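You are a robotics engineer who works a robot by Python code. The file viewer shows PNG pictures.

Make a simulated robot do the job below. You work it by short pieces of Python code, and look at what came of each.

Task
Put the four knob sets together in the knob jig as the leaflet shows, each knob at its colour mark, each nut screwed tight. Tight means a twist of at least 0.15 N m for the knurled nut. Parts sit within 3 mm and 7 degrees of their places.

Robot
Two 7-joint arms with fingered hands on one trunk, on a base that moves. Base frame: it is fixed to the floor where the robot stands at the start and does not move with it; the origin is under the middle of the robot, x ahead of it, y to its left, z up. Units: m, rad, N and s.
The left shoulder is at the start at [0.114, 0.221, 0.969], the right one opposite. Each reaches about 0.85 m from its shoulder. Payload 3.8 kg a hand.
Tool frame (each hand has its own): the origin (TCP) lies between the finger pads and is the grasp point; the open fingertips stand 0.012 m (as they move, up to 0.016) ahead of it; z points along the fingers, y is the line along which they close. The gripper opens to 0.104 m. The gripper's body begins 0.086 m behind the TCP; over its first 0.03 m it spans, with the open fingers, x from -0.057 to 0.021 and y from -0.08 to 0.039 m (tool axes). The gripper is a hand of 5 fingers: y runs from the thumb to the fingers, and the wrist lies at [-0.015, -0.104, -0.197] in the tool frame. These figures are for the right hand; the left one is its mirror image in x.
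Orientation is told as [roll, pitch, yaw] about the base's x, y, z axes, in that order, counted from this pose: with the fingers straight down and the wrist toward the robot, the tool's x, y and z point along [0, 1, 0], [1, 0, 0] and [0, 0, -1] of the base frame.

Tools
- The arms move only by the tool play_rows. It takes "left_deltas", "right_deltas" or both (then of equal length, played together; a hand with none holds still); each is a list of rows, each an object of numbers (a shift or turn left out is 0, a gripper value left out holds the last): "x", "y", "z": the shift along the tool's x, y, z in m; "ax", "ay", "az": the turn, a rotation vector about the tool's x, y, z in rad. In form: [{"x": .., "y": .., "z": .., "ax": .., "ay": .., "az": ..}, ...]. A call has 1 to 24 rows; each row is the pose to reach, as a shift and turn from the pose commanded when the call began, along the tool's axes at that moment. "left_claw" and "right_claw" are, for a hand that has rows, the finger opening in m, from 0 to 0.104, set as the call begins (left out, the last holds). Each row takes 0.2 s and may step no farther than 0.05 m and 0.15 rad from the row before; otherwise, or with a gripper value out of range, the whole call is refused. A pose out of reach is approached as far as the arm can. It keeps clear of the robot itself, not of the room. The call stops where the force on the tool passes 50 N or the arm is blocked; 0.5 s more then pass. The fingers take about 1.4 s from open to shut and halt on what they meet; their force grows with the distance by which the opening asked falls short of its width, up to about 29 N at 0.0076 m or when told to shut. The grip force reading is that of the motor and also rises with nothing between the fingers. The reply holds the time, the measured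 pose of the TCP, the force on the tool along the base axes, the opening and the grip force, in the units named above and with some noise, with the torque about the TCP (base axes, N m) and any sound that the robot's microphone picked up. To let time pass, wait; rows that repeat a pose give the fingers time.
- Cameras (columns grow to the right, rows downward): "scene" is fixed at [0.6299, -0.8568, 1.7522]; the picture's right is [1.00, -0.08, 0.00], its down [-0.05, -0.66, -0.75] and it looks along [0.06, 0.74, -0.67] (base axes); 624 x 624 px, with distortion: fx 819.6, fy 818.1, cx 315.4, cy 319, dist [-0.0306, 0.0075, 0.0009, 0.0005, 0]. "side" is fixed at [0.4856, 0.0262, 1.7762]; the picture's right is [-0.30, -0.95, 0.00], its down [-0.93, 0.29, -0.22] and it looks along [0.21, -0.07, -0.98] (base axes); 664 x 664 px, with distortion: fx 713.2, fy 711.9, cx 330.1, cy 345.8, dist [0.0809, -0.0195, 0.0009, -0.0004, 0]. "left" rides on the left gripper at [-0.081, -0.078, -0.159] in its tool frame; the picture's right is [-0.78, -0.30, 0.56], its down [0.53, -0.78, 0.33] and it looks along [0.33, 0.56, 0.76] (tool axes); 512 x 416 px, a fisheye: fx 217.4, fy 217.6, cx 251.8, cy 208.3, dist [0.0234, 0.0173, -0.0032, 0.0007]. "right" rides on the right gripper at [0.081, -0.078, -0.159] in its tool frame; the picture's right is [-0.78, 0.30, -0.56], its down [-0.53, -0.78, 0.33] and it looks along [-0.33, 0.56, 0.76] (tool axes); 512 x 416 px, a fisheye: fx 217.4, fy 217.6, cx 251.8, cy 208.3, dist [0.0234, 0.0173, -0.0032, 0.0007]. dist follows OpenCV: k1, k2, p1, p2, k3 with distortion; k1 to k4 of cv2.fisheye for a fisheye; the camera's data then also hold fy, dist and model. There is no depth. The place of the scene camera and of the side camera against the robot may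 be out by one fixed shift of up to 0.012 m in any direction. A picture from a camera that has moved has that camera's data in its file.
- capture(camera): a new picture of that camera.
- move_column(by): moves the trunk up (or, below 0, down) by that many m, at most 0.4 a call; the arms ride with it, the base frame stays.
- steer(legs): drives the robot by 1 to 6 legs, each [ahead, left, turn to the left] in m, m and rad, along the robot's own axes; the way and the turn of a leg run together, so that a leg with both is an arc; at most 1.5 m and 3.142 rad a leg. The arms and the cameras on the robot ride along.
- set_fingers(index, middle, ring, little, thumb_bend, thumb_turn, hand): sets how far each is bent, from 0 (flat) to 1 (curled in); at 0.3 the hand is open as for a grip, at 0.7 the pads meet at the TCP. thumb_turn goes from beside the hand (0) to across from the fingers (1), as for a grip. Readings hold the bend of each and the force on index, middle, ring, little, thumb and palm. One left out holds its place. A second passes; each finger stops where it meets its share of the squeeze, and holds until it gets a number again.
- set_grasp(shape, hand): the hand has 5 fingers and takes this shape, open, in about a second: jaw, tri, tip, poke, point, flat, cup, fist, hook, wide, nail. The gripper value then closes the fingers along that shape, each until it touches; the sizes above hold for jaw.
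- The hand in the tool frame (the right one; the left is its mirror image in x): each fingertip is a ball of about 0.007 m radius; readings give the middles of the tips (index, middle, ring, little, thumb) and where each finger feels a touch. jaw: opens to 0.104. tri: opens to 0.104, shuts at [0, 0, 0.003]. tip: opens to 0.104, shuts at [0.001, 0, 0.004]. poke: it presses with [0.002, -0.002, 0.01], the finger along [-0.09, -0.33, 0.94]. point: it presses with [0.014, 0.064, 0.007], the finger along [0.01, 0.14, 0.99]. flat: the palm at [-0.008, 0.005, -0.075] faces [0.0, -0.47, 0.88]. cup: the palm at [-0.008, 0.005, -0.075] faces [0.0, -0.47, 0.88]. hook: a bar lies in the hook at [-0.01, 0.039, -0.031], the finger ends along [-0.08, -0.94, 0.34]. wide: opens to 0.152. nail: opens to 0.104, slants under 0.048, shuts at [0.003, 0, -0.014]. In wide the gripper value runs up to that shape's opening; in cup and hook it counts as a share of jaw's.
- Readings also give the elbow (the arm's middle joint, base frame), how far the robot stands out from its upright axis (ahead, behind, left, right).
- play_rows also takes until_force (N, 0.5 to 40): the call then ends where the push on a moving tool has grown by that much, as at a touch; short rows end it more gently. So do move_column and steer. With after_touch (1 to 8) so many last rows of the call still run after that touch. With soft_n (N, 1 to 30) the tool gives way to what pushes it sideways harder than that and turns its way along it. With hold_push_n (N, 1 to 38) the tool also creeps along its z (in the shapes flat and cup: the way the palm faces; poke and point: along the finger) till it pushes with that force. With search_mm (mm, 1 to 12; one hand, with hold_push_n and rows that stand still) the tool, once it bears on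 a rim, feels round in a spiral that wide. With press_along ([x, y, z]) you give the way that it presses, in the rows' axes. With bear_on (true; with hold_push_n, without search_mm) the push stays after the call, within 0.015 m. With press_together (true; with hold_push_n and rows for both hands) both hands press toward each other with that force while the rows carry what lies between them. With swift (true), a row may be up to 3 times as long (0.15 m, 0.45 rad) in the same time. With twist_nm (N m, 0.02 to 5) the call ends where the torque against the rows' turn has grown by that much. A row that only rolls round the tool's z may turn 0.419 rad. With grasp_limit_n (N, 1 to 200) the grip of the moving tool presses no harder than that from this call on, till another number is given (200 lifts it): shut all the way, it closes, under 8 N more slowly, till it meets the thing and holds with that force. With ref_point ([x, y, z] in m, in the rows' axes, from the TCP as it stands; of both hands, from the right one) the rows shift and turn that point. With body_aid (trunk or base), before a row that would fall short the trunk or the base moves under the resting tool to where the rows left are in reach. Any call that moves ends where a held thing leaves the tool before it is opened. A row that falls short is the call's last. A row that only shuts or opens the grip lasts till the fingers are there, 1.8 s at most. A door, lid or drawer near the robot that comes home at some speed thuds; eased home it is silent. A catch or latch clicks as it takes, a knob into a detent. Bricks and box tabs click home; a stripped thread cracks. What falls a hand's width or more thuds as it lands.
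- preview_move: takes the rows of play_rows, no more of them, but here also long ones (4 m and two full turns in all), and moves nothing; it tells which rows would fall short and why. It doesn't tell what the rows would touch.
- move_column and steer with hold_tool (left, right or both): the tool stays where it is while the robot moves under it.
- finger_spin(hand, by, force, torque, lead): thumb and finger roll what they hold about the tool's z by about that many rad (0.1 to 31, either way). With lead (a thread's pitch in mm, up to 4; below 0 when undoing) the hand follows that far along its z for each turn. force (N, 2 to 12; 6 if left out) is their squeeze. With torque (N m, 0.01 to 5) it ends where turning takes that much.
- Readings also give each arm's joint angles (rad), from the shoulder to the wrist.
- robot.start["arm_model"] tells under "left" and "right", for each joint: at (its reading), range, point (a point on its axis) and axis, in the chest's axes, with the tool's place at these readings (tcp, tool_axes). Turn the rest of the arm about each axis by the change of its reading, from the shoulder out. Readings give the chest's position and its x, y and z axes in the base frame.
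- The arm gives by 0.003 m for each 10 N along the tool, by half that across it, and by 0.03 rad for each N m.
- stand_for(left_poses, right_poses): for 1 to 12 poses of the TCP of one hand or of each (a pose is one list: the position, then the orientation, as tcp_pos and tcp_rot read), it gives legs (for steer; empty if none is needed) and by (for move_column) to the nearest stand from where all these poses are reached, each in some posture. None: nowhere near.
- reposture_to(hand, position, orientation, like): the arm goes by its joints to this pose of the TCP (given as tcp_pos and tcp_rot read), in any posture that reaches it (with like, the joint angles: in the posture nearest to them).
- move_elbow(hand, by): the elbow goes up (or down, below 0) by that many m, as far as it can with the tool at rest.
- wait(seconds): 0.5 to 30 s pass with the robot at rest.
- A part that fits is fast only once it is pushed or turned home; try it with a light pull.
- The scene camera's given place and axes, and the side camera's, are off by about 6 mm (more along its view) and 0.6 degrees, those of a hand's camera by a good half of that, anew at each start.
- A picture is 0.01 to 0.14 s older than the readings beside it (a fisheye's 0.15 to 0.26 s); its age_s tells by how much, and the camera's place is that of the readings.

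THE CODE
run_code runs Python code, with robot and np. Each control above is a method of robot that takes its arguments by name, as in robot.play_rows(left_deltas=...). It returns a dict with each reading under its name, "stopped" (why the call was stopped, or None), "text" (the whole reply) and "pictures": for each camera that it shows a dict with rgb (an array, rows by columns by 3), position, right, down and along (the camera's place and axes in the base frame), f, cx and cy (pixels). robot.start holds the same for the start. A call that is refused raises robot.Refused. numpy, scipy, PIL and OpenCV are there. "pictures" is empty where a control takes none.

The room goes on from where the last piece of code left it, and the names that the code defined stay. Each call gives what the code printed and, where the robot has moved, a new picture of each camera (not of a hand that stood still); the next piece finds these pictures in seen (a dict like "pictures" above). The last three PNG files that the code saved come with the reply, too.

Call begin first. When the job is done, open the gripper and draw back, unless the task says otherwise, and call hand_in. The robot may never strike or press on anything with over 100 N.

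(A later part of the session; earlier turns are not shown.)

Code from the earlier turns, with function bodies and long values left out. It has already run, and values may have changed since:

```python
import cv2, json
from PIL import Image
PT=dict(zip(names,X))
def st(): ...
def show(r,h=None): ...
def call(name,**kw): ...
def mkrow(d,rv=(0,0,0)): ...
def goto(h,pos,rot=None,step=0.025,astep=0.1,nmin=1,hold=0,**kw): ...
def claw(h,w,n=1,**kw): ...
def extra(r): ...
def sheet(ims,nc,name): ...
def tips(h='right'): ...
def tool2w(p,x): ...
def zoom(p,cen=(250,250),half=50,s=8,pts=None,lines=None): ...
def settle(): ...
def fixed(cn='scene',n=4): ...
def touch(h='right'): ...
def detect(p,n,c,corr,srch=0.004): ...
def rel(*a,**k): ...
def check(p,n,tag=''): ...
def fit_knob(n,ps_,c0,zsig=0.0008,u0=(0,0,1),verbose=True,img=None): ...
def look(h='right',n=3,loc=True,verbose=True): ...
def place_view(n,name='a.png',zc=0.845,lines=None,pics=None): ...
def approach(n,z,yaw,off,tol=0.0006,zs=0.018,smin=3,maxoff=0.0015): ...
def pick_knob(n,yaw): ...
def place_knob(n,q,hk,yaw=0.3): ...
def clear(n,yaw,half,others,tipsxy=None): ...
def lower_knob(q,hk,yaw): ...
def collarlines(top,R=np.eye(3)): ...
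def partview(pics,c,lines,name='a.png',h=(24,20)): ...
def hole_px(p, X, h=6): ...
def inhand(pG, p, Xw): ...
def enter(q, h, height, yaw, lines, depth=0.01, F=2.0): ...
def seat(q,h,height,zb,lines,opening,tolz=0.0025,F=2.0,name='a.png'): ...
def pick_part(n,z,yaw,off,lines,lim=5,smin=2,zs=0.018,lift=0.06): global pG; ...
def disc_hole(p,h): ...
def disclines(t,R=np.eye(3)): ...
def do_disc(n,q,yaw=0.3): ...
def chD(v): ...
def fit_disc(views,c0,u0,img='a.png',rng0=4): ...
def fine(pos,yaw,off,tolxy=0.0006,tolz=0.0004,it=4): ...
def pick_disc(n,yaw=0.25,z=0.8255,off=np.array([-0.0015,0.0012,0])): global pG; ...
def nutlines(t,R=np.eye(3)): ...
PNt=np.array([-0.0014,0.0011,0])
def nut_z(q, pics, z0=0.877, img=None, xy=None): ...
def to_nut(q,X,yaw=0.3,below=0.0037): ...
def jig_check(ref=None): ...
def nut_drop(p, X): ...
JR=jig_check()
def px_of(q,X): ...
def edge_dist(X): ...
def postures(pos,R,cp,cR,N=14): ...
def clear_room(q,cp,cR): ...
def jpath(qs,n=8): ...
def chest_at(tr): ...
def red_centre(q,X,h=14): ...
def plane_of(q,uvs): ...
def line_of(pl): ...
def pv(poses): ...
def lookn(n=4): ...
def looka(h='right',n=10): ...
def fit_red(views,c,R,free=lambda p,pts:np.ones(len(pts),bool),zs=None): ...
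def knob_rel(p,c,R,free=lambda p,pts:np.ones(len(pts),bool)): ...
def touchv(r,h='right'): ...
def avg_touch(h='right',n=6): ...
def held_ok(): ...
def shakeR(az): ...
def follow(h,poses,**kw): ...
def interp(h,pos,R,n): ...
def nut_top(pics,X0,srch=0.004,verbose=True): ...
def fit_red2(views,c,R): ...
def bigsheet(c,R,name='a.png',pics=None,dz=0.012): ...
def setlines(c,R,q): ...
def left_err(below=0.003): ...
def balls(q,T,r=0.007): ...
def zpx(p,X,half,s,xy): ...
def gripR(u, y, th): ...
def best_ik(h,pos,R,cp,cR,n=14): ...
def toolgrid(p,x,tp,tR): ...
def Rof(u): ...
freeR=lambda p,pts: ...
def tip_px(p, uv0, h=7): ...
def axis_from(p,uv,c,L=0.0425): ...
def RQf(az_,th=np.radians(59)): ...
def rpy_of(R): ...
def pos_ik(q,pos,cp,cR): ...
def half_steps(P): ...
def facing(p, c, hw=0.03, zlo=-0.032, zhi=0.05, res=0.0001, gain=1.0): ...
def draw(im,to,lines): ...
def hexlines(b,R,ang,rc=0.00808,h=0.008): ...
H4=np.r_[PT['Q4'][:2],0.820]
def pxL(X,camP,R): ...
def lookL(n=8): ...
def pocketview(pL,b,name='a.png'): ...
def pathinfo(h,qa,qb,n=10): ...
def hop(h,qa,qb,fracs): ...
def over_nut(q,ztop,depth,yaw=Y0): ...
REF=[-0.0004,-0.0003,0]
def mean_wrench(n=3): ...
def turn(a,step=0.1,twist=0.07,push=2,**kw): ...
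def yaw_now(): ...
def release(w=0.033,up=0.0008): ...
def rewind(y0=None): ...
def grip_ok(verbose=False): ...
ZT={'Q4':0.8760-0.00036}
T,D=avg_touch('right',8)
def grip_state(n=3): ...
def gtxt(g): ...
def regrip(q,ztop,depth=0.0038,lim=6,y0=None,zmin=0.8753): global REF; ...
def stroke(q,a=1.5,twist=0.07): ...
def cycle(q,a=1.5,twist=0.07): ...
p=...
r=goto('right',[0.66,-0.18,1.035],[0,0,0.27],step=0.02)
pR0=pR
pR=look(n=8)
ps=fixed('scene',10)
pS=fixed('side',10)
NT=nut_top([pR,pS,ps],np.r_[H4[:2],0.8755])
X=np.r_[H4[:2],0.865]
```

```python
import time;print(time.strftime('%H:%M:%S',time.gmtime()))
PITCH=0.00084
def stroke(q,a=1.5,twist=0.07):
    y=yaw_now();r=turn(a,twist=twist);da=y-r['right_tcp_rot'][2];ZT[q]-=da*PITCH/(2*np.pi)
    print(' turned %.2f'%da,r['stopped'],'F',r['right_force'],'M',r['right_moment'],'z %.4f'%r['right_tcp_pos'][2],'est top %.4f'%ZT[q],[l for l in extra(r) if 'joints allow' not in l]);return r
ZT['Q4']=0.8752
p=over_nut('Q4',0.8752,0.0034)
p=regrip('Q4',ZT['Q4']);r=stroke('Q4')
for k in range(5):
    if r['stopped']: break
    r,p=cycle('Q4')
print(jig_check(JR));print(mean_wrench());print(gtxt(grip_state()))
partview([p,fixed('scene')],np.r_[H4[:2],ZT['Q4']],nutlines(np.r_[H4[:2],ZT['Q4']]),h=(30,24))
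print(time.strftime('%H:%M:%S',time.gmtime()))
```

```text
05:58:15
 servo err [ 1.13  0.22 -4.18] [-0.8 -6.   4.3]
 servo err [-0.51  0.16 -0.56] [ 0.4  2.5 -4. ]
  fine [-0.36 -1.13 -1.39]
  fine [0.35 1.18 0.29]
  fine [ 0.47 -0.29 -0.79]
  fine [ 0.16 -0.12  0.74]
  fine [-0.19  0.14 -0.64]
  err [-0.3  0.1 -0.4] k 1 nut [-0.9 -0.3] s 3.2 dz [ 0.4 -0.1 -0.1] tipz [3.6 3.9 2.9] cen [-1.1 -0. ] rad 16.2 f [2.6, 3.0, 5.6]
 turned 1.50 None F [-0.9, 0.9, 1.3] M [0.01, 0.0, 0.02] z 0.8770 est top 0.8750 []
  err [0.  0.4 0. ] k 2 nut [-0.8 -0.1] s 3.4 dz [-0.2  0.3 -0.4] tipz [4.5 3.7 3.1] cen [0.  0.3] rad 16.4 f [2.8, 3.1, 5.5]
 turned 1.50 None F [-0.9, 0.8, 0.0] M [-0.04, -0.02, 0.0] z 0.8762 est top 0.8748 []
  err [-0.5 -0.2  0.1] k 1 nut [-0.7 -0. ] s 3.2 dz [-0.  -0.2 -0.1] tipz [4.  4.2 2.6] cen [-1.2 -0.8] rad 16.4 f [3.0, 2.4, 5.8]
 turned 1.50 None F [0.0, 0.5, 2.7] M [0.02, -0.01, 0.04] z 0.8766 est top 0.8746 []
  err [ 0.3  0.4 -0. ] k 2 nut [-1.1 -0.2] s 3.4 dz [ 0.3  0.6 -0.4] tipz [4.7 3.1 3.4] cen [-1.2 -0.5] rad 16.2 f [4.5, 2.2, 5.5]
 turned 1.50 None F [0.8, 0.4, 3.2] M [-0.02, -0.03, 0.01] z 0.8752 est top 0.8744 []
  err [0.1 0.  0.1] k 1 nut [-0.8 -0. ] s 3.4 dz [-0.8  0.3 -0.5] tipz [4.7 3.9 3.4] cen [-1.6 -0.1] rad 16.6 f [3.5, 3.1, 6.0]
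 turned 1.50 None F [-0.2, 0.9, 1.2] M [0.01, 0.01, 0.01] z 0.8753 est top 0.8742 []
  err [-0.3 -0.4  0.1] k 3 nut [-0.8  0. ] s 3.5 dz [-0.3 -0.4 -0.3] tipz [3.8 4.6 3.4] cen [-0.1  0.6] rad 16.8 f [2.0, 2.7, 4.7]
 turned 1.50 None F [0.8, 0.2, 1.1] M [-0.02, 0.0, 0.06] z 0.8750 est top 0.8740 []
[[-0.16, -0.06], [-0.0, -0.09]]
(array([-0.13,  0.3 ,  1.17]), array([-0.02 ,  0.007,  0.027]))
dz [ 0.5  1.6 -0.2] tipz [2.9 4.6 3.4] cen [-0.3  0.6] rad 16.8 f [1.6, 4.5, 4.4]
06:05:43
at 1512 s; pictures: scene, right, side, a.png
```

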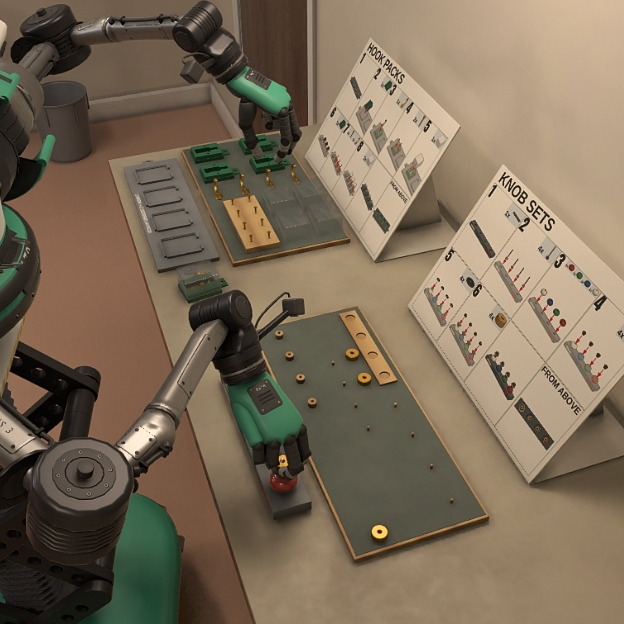

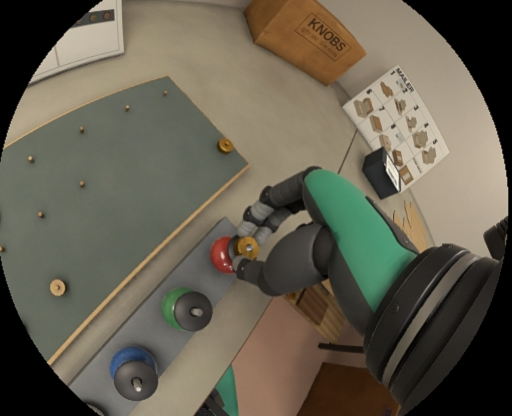

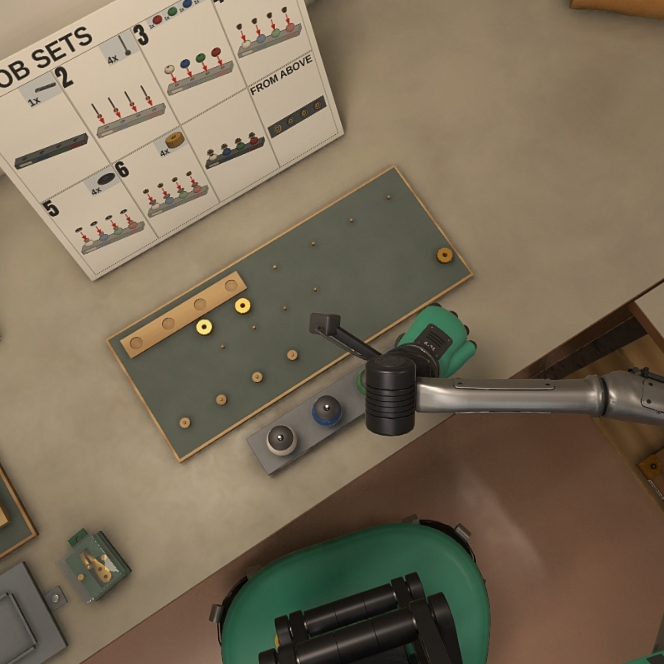

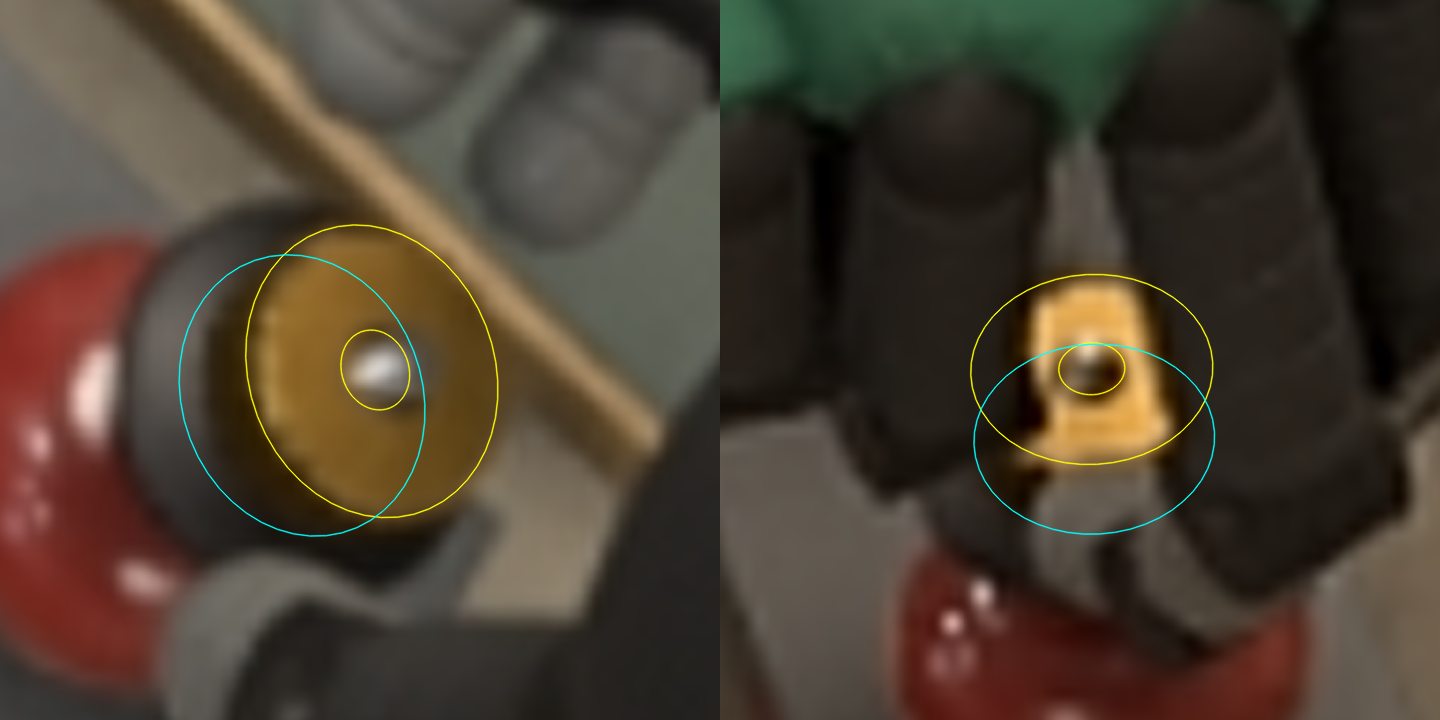

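```python
release();rewind();p=regrip('Q4',ZT['Q4'],lim=6)
claw('right',0.0,n=2,grasp_limit_n=9);print(gtxt(grip_state()));print(mean_wrench())
y=yaw_now();r=turn(1.2,step=0.05,twist=0.07,push=3);da=y-r['right_tcp_rot'][2];ZT['Q4']-=da*PITCH/(2*np.pi)
print(' turned %.2f'%da,r['stopped'],'F',r['right_force'],'M',r['right_moment'],extra(r))
print(jig_check(JR));print(mean_wrench(5));print(gtxt(grip_state()))
p=look(verbose=False)
partview([p,fixed('scene')],np.r_[H4[:2],ZT['Q4']],nutlines(np.r_[H4[:2],ZT['Q4']]),h=(30,24))
```

```text
err [-0.1  0.4  0.1] k 1 nut [-0.7 -0.2] s 3.6 dz [ 0.7 -0.2  0.2] tipz [4.6 4.1 2.8] cen [-0.3 -0.9] rad 15.9 f [3.5, 2.8, 5.5]
dz [-0.5 -0.2  0.4] tipz [4.6 4.1 2.8] cen [-0.3 -0.9] rad 15.9 f [5.7, 4.1, 8.5]
(array([ 0.67,  0.33, -0.23]), array([ 0.007,  0.   , -0.007]))
 turned 1.19 None F [-0.6, 1.7, 3.0] M [-0.03, 0.02, 0.03] ["right joints allow a turn about the tool's z of: [4.538, -1.396]"]
[[-0.12, 0.0], [-0.12, -0.15]]
(array([-0.04,  0.76,  3.24]), array([-0.006, -0.004,  0.046]))
dz [-0.4  1.8  0.6] tipz [3.9 4.2 2.8] cen [-0.9 -0.9] rad 15.9 f [6.0, 5.3, 9.3]
at 1536 s; pictures: scene, right, side, a.png
```

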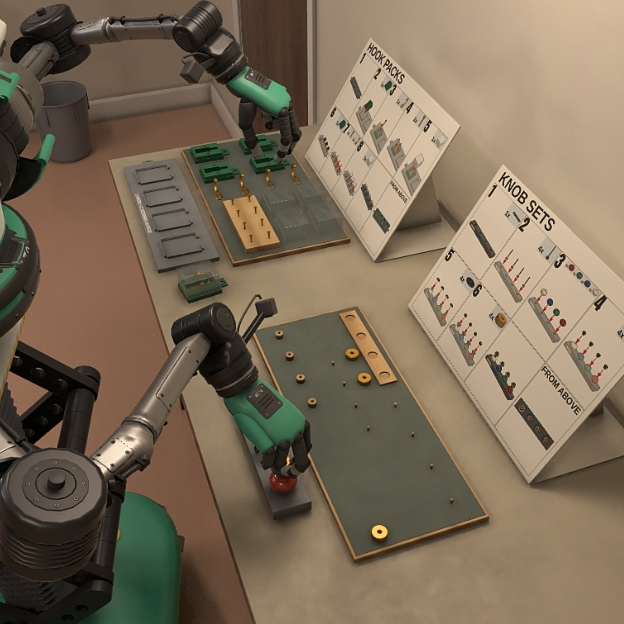

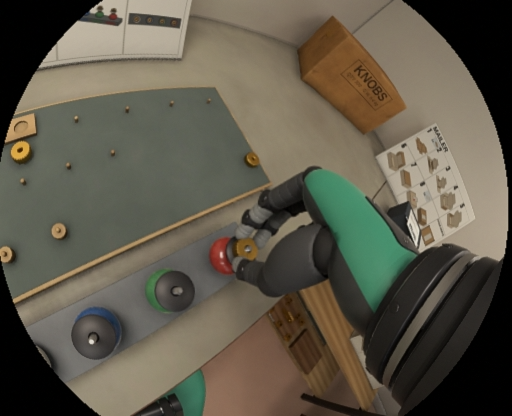

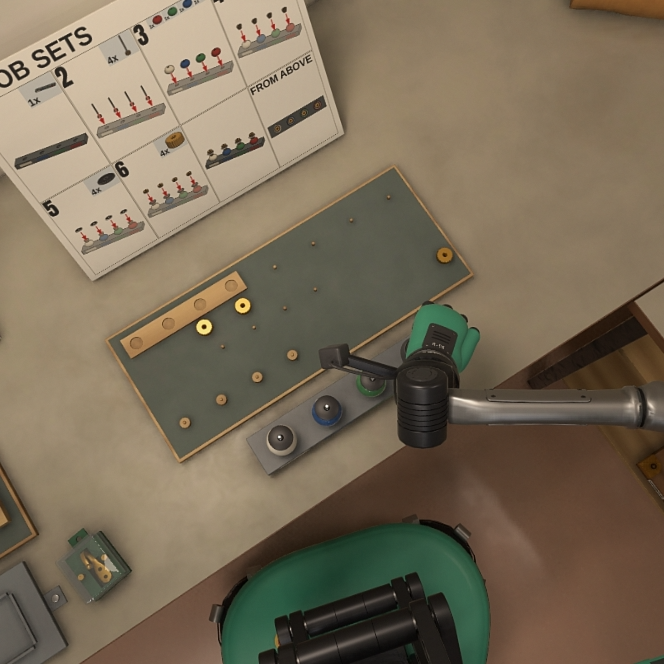

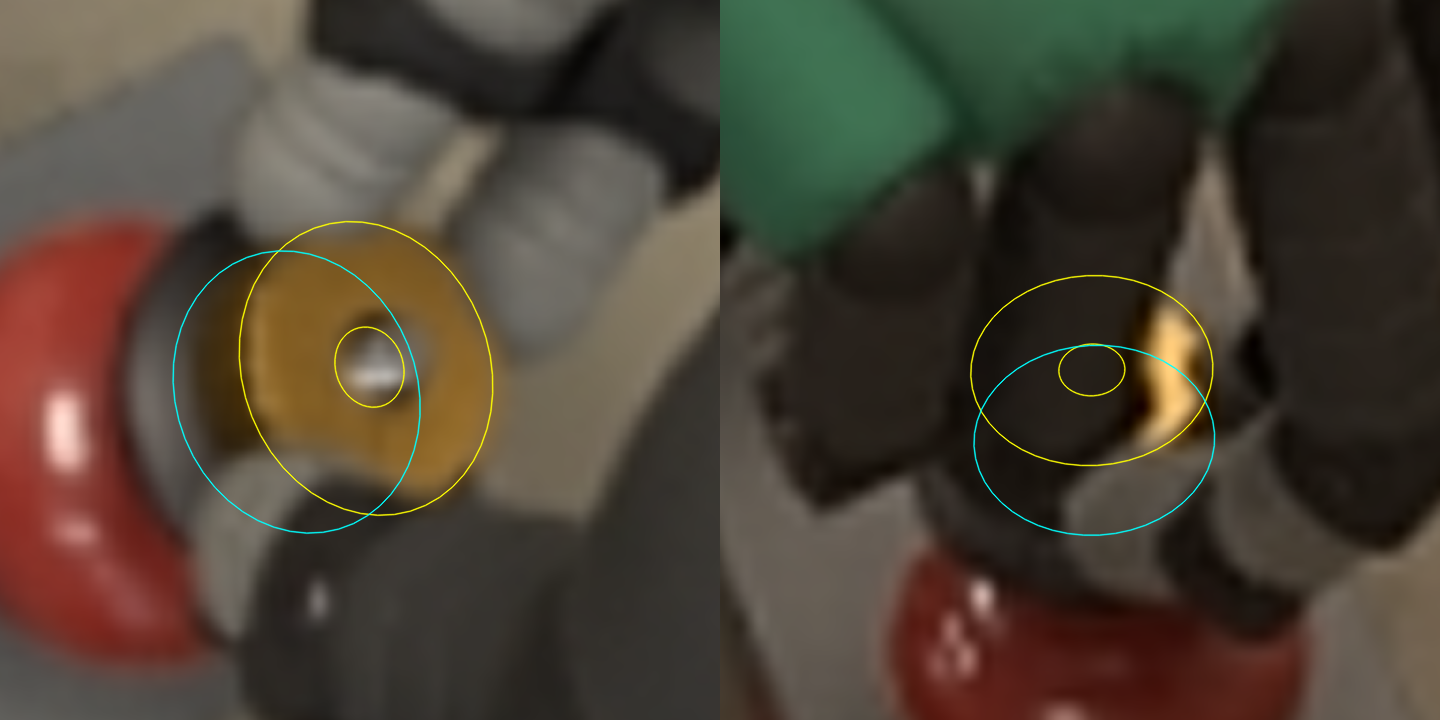

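```python
def tstep(q,a,twist=0.08,push=2.5,n=4):
    y=yaw_now();r=turn(a,step=0.04,twist=twist,push=push);da=y-yaw_now();ZT[q]-=da*PITCH/(2*np.pi)
    F=[];M=[];T=[];P=[]
    for i in range(n):
        s=settle();F.append(s['right_force']);M.append(s['right_moment']);T.append(touchv(s));P.append(tips())
    F=np.mean(F,0);M=np.mean(M,0);P=np.mean(P,0)[[0,1,4]];D=np.mean(T,0)[[0,1,4]]-P;f=s['right_finger forces']
    print(' da %.2f yaw %.2f'%(da,yaw_now()),r['stopped'],'Mz %.3f'%M[2],'F',np.round(F,1),'dz',np.round(D[:,2]*1e3,1),'tips',np.round(P*1e3,1).tolist(),'f',[f[0],f[1],f[4]],[l for l in extra(r) if 'joints allow' not in l])
    return r,M[2]
r,m=tstep('Q4',0.3)
if not r['stopped'] and m<0.08:
    release();rewind();p=regrip('Q4',ZT['Q4'],lim=6,zmin=0.8756)
    claw('right',0.0,n=2,grasp_limit_n=9);print(mean_wrench(4))
    for k in range(5):
        r,m=tstep('Q4',0.3)
        if r['stopped'] or m>0.08: break
print(jig_check(JR))
```

```text
da 0.30 yaw -1.00 None Mz 0.065 F [-0.   0.   3.3] dz [ 0.4  1.1 -0.8] tips [[9.0, 11.4, 3.6], [-8.5, 11.6, 4.1], [0.7, -16.7, 3.7]] f [7.1, 7.1, 9.4] []
  err [ 0.1 -0.4 -0.2] k 4 nut [-0.5 -0.2] s 3.4 dz [ 0.2 -0.3  1.9] tipz [4.3 4.2 2.3] cen [-0.7 -0.9] rad 16.2 f [3.5, 2.2, 6.0]
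(array([-0.12,  0.05,  0.4 ]), array([-0.008, -0.012, -0.008]))
 da 0.29 yaw 0.20 None Mz 0.062 F [0.8 1.3 2.7] dz [ 0.4 -0.2  0.6] tips [[8.1, 11.1, 3.4], [-8.5, 13.0, 4.2], [-0.2, -16.4, 2.4]] f [7.3, 4.6, 9.9] []
 da 0.31 yaw -0.10 None Mz 0.060 F [0.1 0.8 1.5] dz [ 0.3 -0.2  0.6] tips [[8.1, 11.1, 3.4], [-8.6, 12.5, 4.2], [-0.2, -16.4, 2.4]] f [7.6, 4.6, 10.2] []
 da 0.30 yaw -0.40 None Mz 0.065 F [0.2 1.  3. ] dz [-0.  -0.3  0.3] tips [[8.1, 10.2, 4.0], [-8.1, 13.7, 4.5], [-0.2, -16.4, 2.4]] f [7.7, 4.8, 10.3] []
 da 0.29 yaw -0.70 None Mz 0.102 F [0.5 1.3 2.7] dz [-0.3 -0.   0.1] tips [[8.1, 10.2, 4.0], [-8.8, 13.4, 3.9], [-0.8, -15.8, 2.8]] f [6.1, 4.0, 10.1] []
[[-0.13, -0.06], [-0.11, -0.08]]
at 1574 s; pictures: scene, side
```

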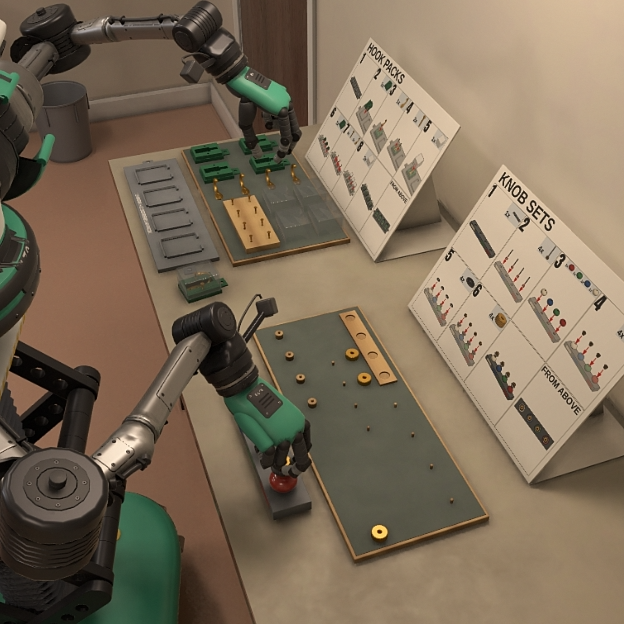

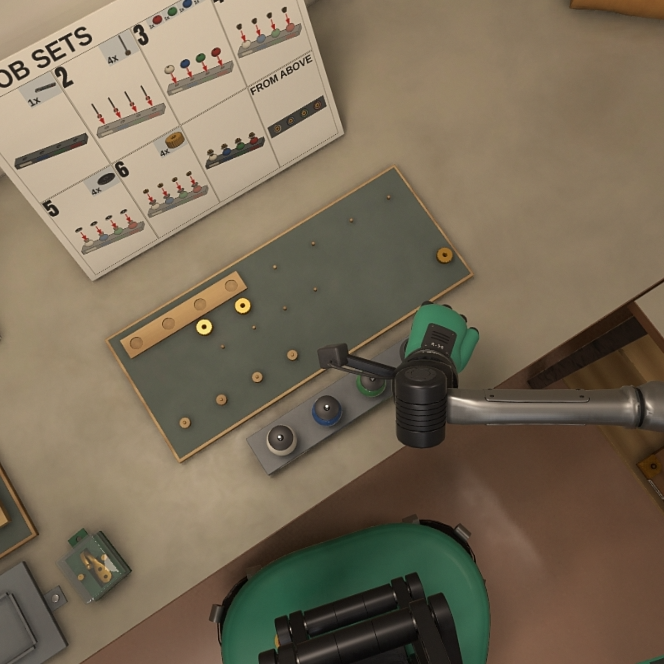

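```python
def knurl(p,cen,ztop,a0=-2.4,a1=1.2):
    # side of the nut unrolled, in the tool frame (cen: centre in the tool frame)
    tp,tR=p['vt'];a=np.arange(a0,a1,0.008);zs=np.arange(-0.003,0.011,0.0001)
    P=np.stack([cen[0]+0.011*np.cos(a)[None,:]+0*zs[:,None],cen[1]+0.011*np.sin(a)[None,:]+0*zs[:,None],ztop+zs[:,None]+0*a[None,:]],-1)
    uv=px_of(p,tp+P@tR.T).astype(np.float32);return cv2.remap(p['f32'],uv[...,0],uv[...,1],cv2.INTER_CUBIC)
def kshow(ps_,name='a.png'):
    ims=[]
    for p in ps_:
        k=knurl(p,(-0.002,0.0003),0.0012);g=k[...,0]+k[...,1];g=g-cv2.GaussianBlur(g,(0,0),14);g=np.clip(128+g*6,0,255)
        ims.append(np.hstack([np.clip(k*1.8,0,255),np.dstack([g]*3)]))
    im=np.vstack(ims).astype(np.uint8);Image.fromarray(cv2.resize(im,None,fx=2,fy=1.5)).save(name)
claw('right',0.0,n=2,grasp_limit_n=12.5);print(gtxt(grip_state()));print(mean_wrench(6))
KP=[looka('right',8)]
for k in range(3):
    r,m=tstep('Q4',0.09,n=6);KP.append(looka('right',8))
    if r['stopped']: break
kshow(KP);print(jig_check(JR))
```

```text
dz [-0.1  0.2 -0.3] tipz [4.2 2.8 2.8] cen [-1.9 -1.2] rad 15.6 f [9.9, 6.1, 13.6]
(array([-0.25,  1.5 ,  2.72]), array([0.028, 0.013, 0.077]))
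 da 0.09 yaw -0.79 None Mz 0.117 F [0.6 1.7 2.8] dz [-0.1 -0.2 -0.3] tips [[8.8, 11.4, 4.2], [-8.6, 13.3, 4.3], [0.0, -14.8, 3.3]] f [9.5, 5.7, 13.8] []
 da 0.08 yaw -0.88 None Mz 0.097 F [0.  1.4 3.4] dz [1.1 0.8 0.4] tips [[9.1, 12.7, 4.0], [-9.4, 13.3, 3.4], [1.7, -15.3, 2.6]] f [9.4, 7.0, 14.2] []
 da 0.09 yaw -0.97 None Mz 0.137 F [0.6 2.7 1.7] dz [ 0.6 -0.5 -0.5] tips [[8.9, 11.2, 4.0], [-7.6, 14.0, 4.2], [-0.3, -15.3, 3.4]] f [9.4, 6.8, 14.3] []
[[-0.19, -0.19], [-0.05, -0.25]]
at 1591 s; pictures: scene, right, side, a.png
```

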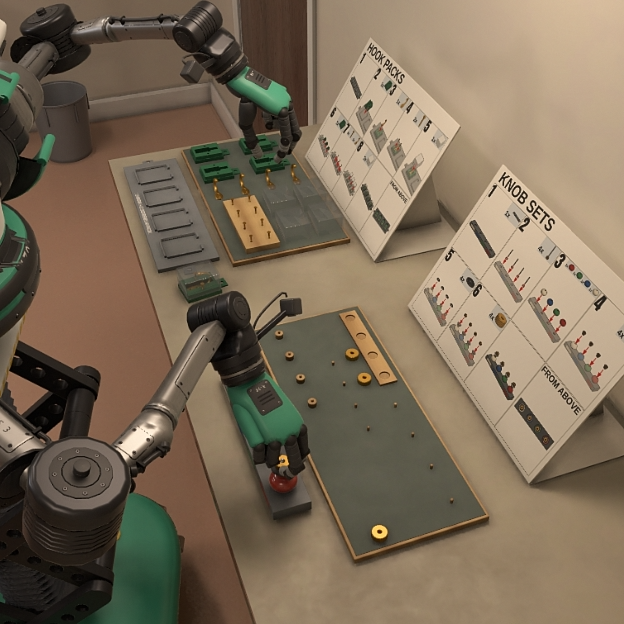

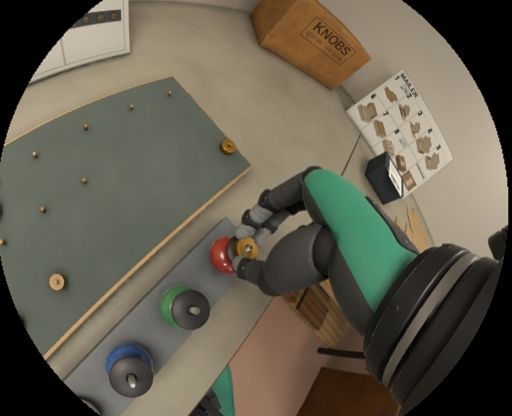

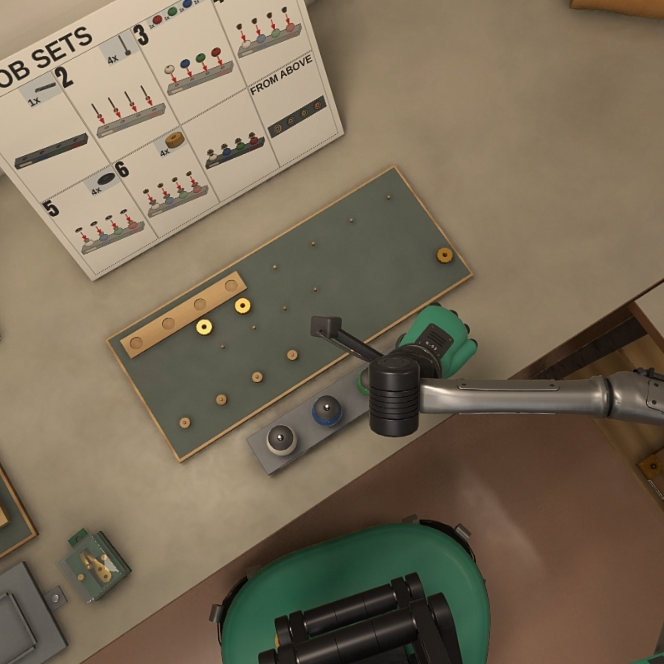

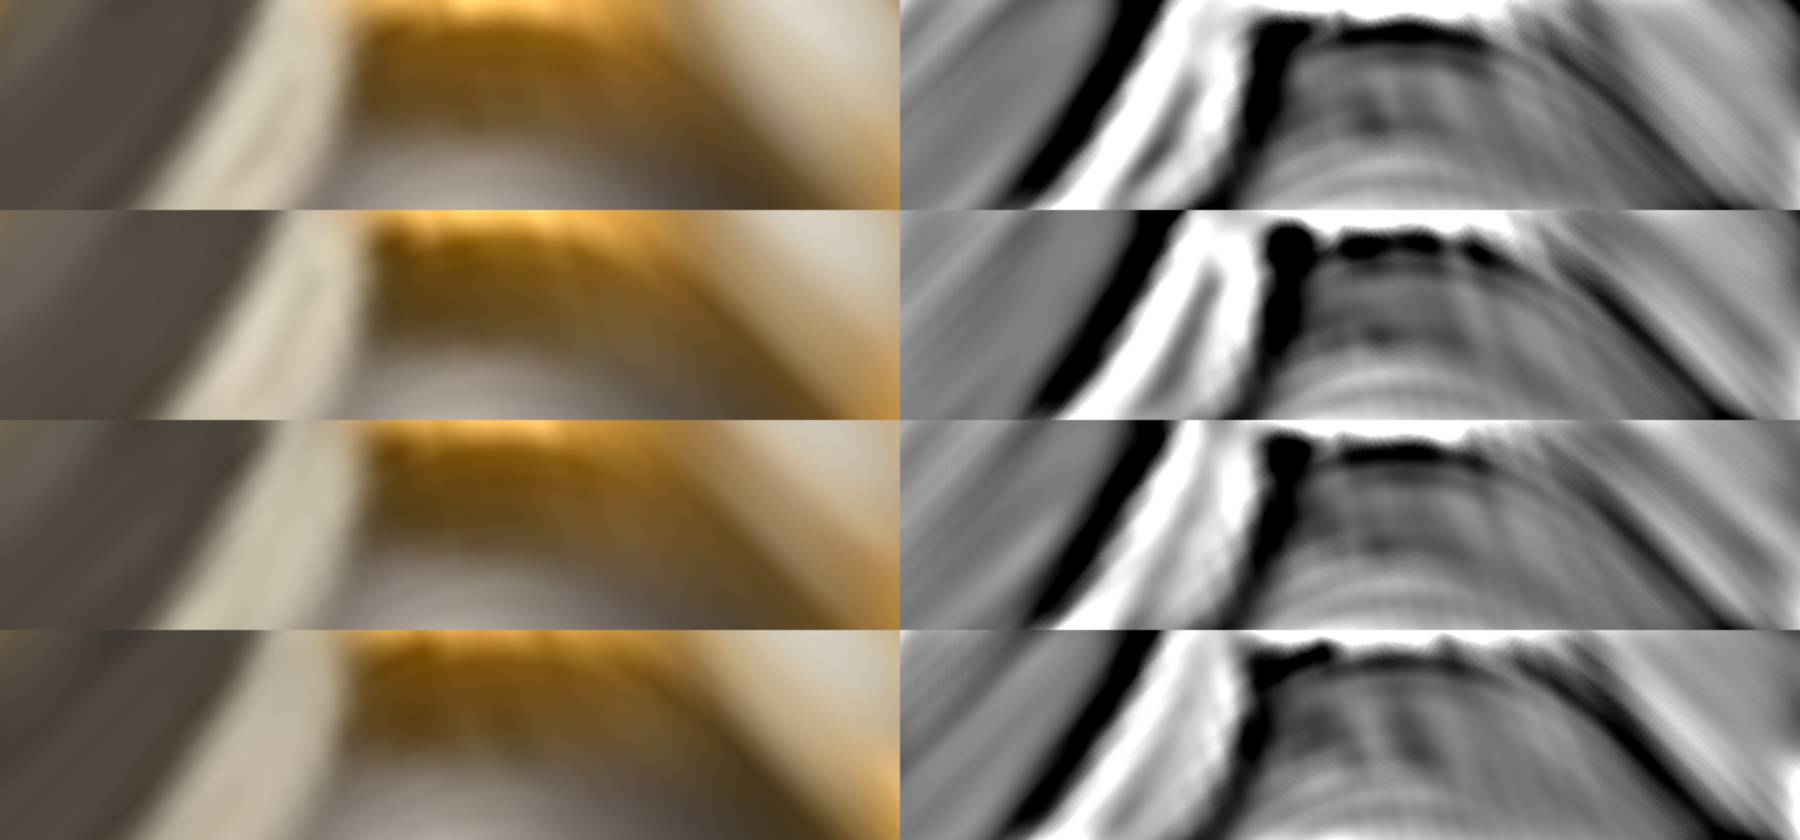

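```python
def mz(n=8):
    M=[];F=[];f=[]
    for i in range(n):
        s=settle();M.append(s['right_moment'][2]);F.append(s['right_force']);f.append(s['right_finger forces'])
    return float(np.mean(M)),float(np.std(M)),np.round(np.mean(F,0),1),np.round(np.mean(f,0)[[0,1,4]],1)
print(mz())
for lim in (10,8,6,4):
    claw('right',0.0,n=2,grasp_limit_n=lim);print(lim,mz())
```

```text
(0.0062499999999999995, 0.05170529469986609, array([0.7, 0.7, 3.5]), array([3.8, 5.9, 8.6]))
10 (0.010000000000000002, 0.030822070014844882, array([0.2, 1.2, 4.1]), array([0.3, 7. , 9.1]))
8 (-0.043750000000000004, 0.02287875652215391, array([-0. ,  0. ,  3.8]), array([ 3. , 11.1,  7.6]))
6 (-0.036250000000000004, 0.017984368212422698, array([ 0.6, -0.5,  4.1]), array([1.5, 9.2, 5.7]))
4 (-0.01, 0.01414213562373095, array([ 0.9, -0.2,  4.5]), array([4.2, 5.3, 3.9]))
at 1614 s; pictures: scene, right, side
```

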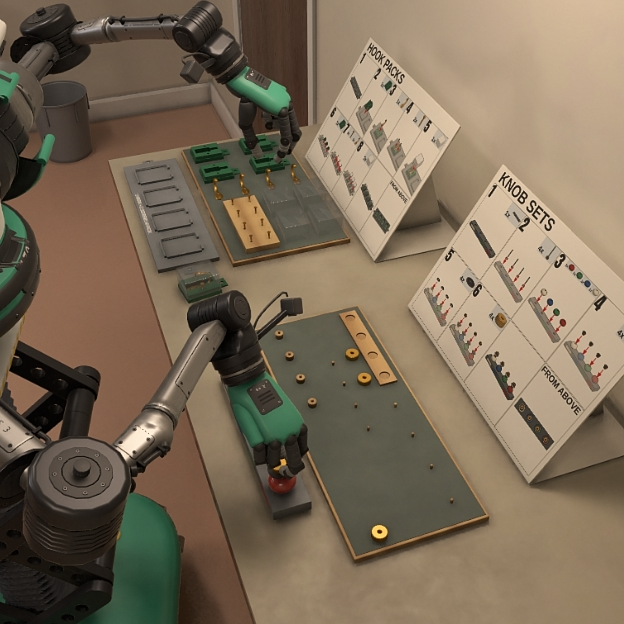

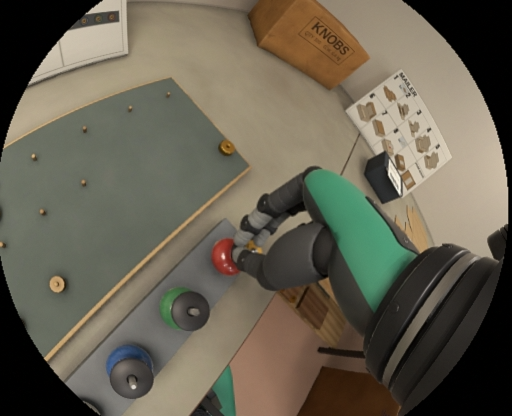

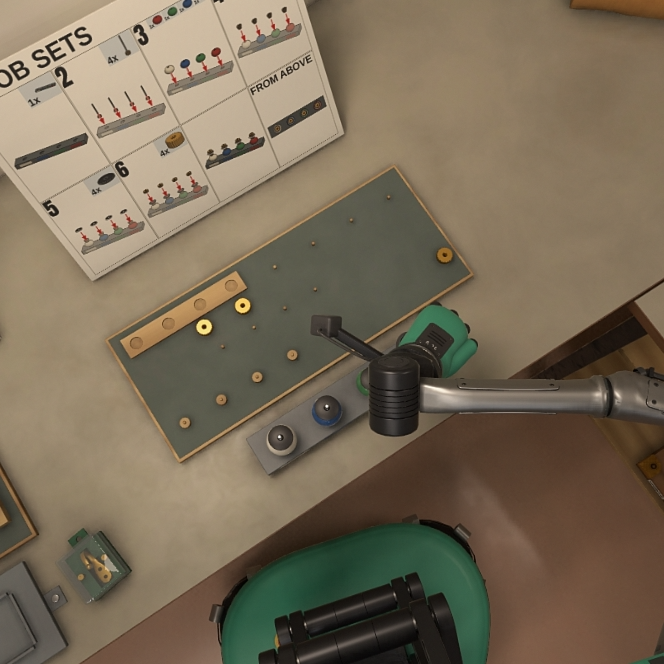

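```python
T,D=avg_touch('right',3);print(T,D,np.round(tips()[[0,1,4]]*1e3,1));show(st(),'right')
p=looka('right',6);ps=fixed('scene',8)
X=np.r_[H4[:2],0.874]
sheet([zoom(KP[-1],px_of(p,X),30,10),zoom(p,px_of(p,X),30,10),zoom(ps,px_of(ps,X-[0,0,0.015]),30,10,lines=setlines(np.r_[H4[:2],0.8345],np.eye(3),ps)[:1])],3,'a.png')
```

```text
[[   nan    nan    nan]
 [ -4.8   10.13  10.1 ]
 [  0.07 -10.1    8.33]] [[  nan   nan   nan]
 [ 2.9  -1.97  6.7 ]
 [-2.63 -0.4   6.03]] [[ 7.8  5.3  3.4]
 [-7.7 12.1  3.4]
 [ 2.7 -9.7  2.3]]
t=1615.7 stopped=None
 right pos [ 0.6367 -0.1385  0.8764] rot [ 0.008  0.002 -0.975] F [0.8, -0.6, 4.3] M [0.02, -0.02, 0.03] w 0.0080 gf 3.6 ff [0.0, 4.6, 0.1, 0.1, 4.5, 0.0] q [ 1.36  0.8  -1.54  2.04 -2.39  1.88 -0.98]
at 1616 s; pictures: scene, side, a.png
```

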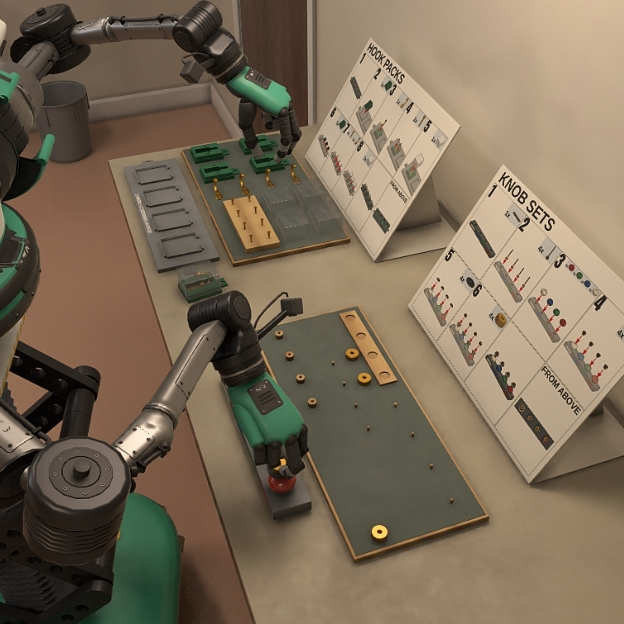

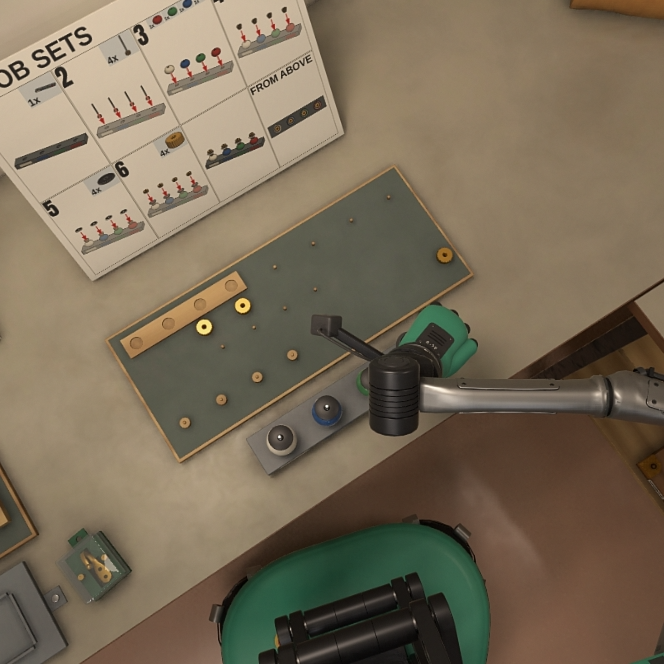

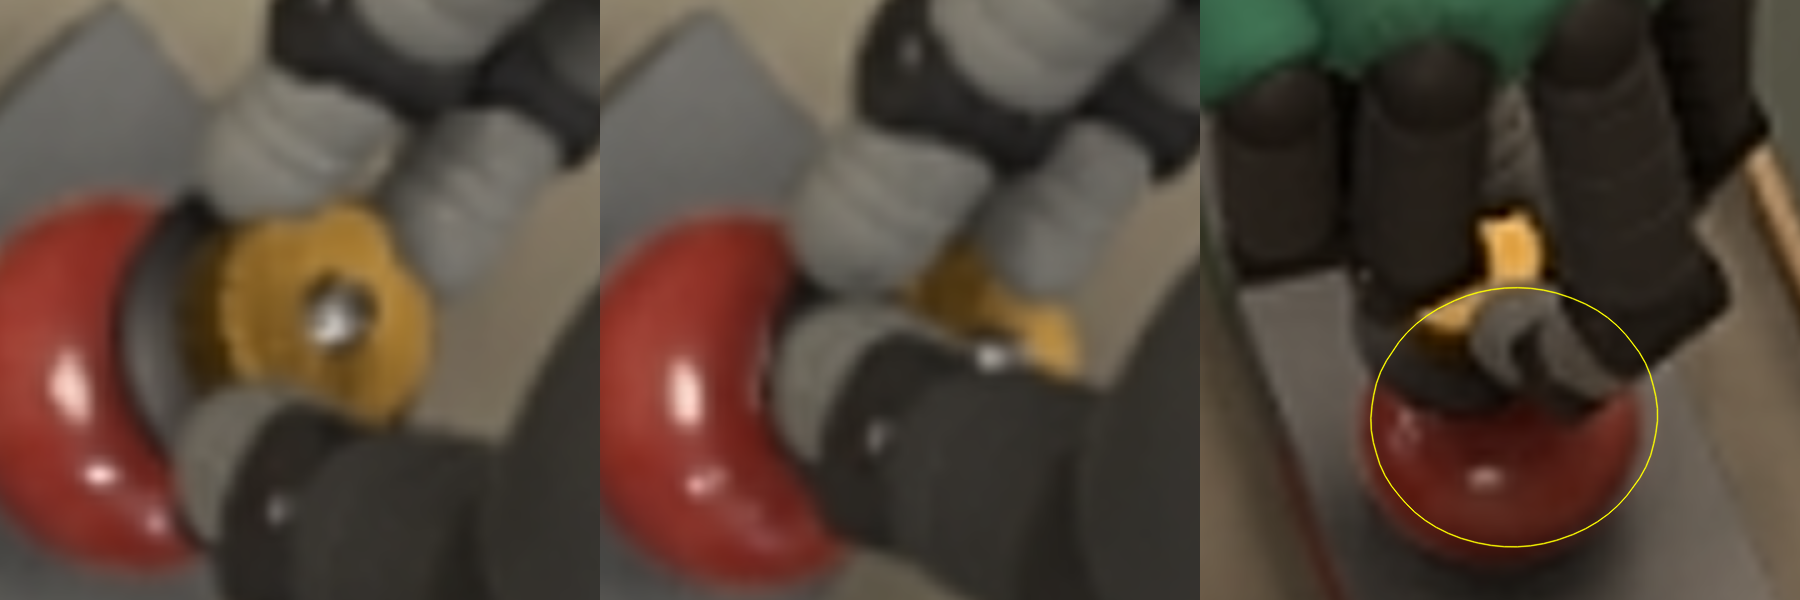

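```python
r=call('play_rows',right_deltas=[mkrow([0,0,-0.0004*(i+1)]) for i in range(3)],right_claw=0.036);r=settle();show(r,'right');print(touch(),extra(r))
p=looka('right',6);ps=fixed('scene',8)
sheet([zoom(p,px_of(p,X),30,10,lines=nutlines(X)),zoom(ps,px_of(ps,X-[0,0,0.015]),30,10,lines=setlines(np.r_[H4[:2],0.8345],np.eye(3),ps)[:1])],2,'a.png')
print(jig_check(JR))
```

```text
t=1618.2 stopped=None
 right pos [ 0.6366 -0.139   0.8761] rot [ 0.007  0.001 -0.973] F [0.0, 0.3, -0.6] M [0.0, -0.01, -0.04] w 0.0363 gf 0.1 ff [0.0, 0.0, 0.1, 0.0, 0.0, 0.0] q [ 1.44  0.8  -1.63  2.04 -2.34  1.84 -0.94]
None []
[[-0.23, -0.2], [-0.18, -0.2]]
at 1618 s; pictures: scene, right, side, a.png
```

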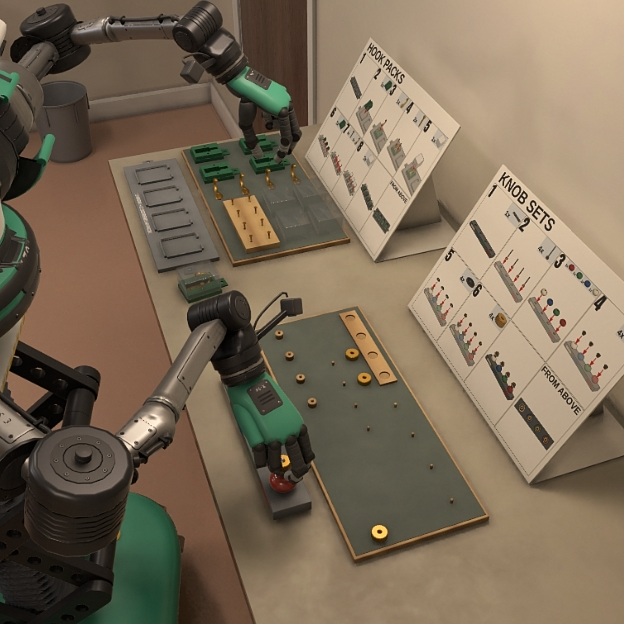

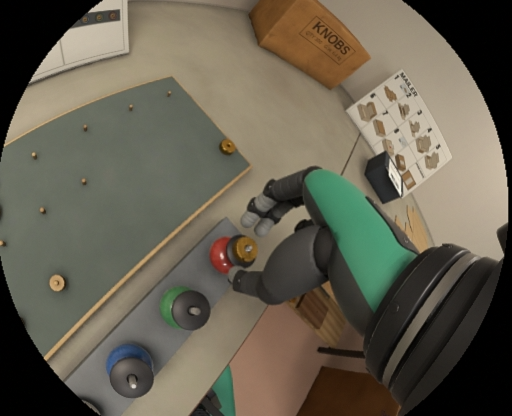

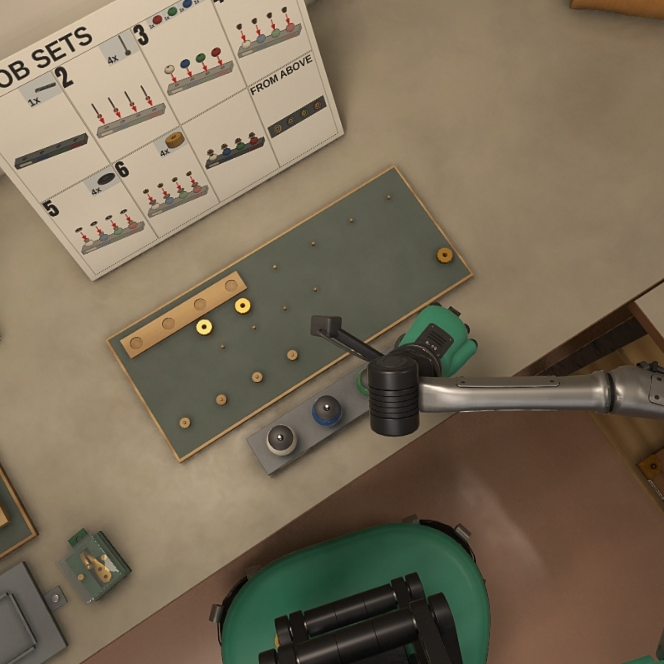

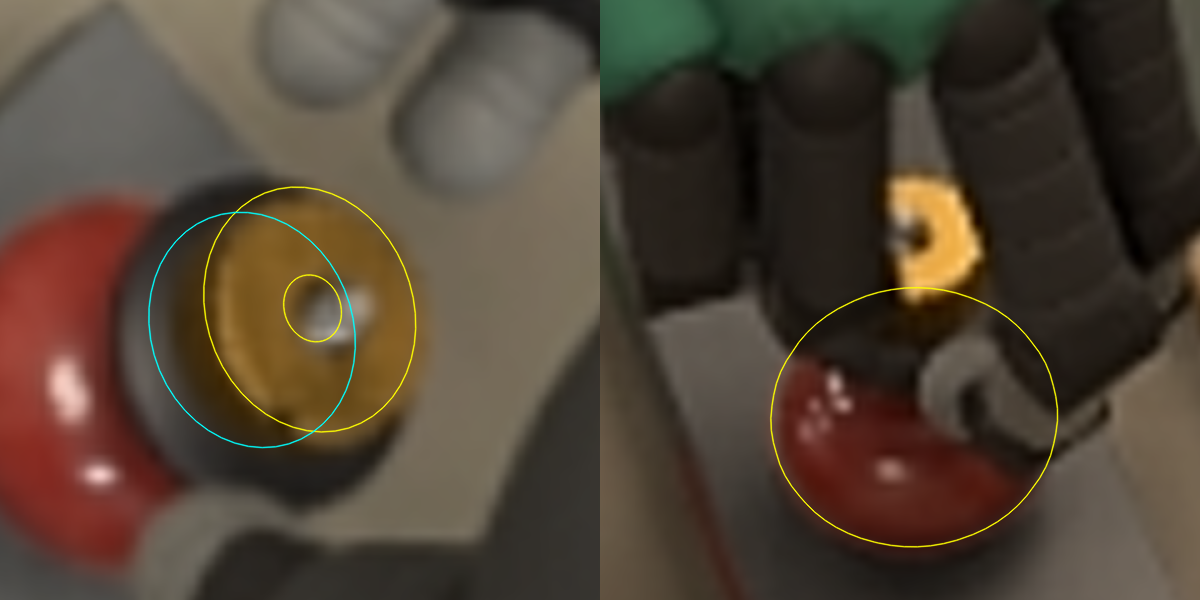

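```python
rewind();ZT['Q4']=0.8742
p=look(verbose=False);X_,par,s=detect(p,'N',np.r_[H4[:2],0.8742],p['corr'],0.003);print(np.round((X_-H4)*1e3,1),s)
p=regrip('Q4',0.8742,lim=6,zmin=0.8754)
print('rest',mz(6))
r=turn(0.35,step=0.05,twist=None,push=2);print(r['right_moment'],mz(8));print(gtxt(grip_state(2)))
r=turn(0.3,step=0.05,twist=None,push=2);print(r['right_moment'],mz(8));print(gtxt(grip_state(2)))
release(up=0.0005);print('free',mz(6));print(jig_check(JR))
```

```text
[-0.8 -0.3 54.2] 3.6388752460479736
  err [-0.2  0.4  0. ] k 2 nut [-0.7 -0.2] s 3.8 dz [ 1.1 -0.2 -0. ] tipz [3.  4.3 3.8] cen [0.1 0.2] rad 16.2 f [2.0, 4.8, 6.0]
rest (-0.006666666666666667, 0.011055415967851335, array([ 0.2, -0.3,  0.3]), array([1.6, 4.8, 5.8]))
[0.01, 0.0, 0.06] (0.0675, 0.016393596310755, array([ 0.9, -0.5,  2.4]), array([1.8, 5.4, 5.9]))
dz [-0.   0.   0.1] tipz [4.6 4.9 2.8] cen [ 0.9 -0.4] rad 16.9 f [1.8, 5.5, 5.9]
[-0.02, 0.02, 0.08] (0.08125, 0.020879116360612585, array([ 0.6, -1.1,  2.6]), array([3. , 5.4, 5.7]))
dz [ 0.4  1.7 -0. ] tipz [3.8 4.1 3.2] cen [ 0.6 -0.4] rad 15.7 f [3.3, 5.1, 5.8]
free (0.011666666666666667, 0.01343709624716425, array([-0.1,  0.4,  0.1]), array([0., 0., 0.]))
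[[-0.23, -0.16], [-0.21, -0.17]]
at 1650 s; pictures: scene, right, side
```

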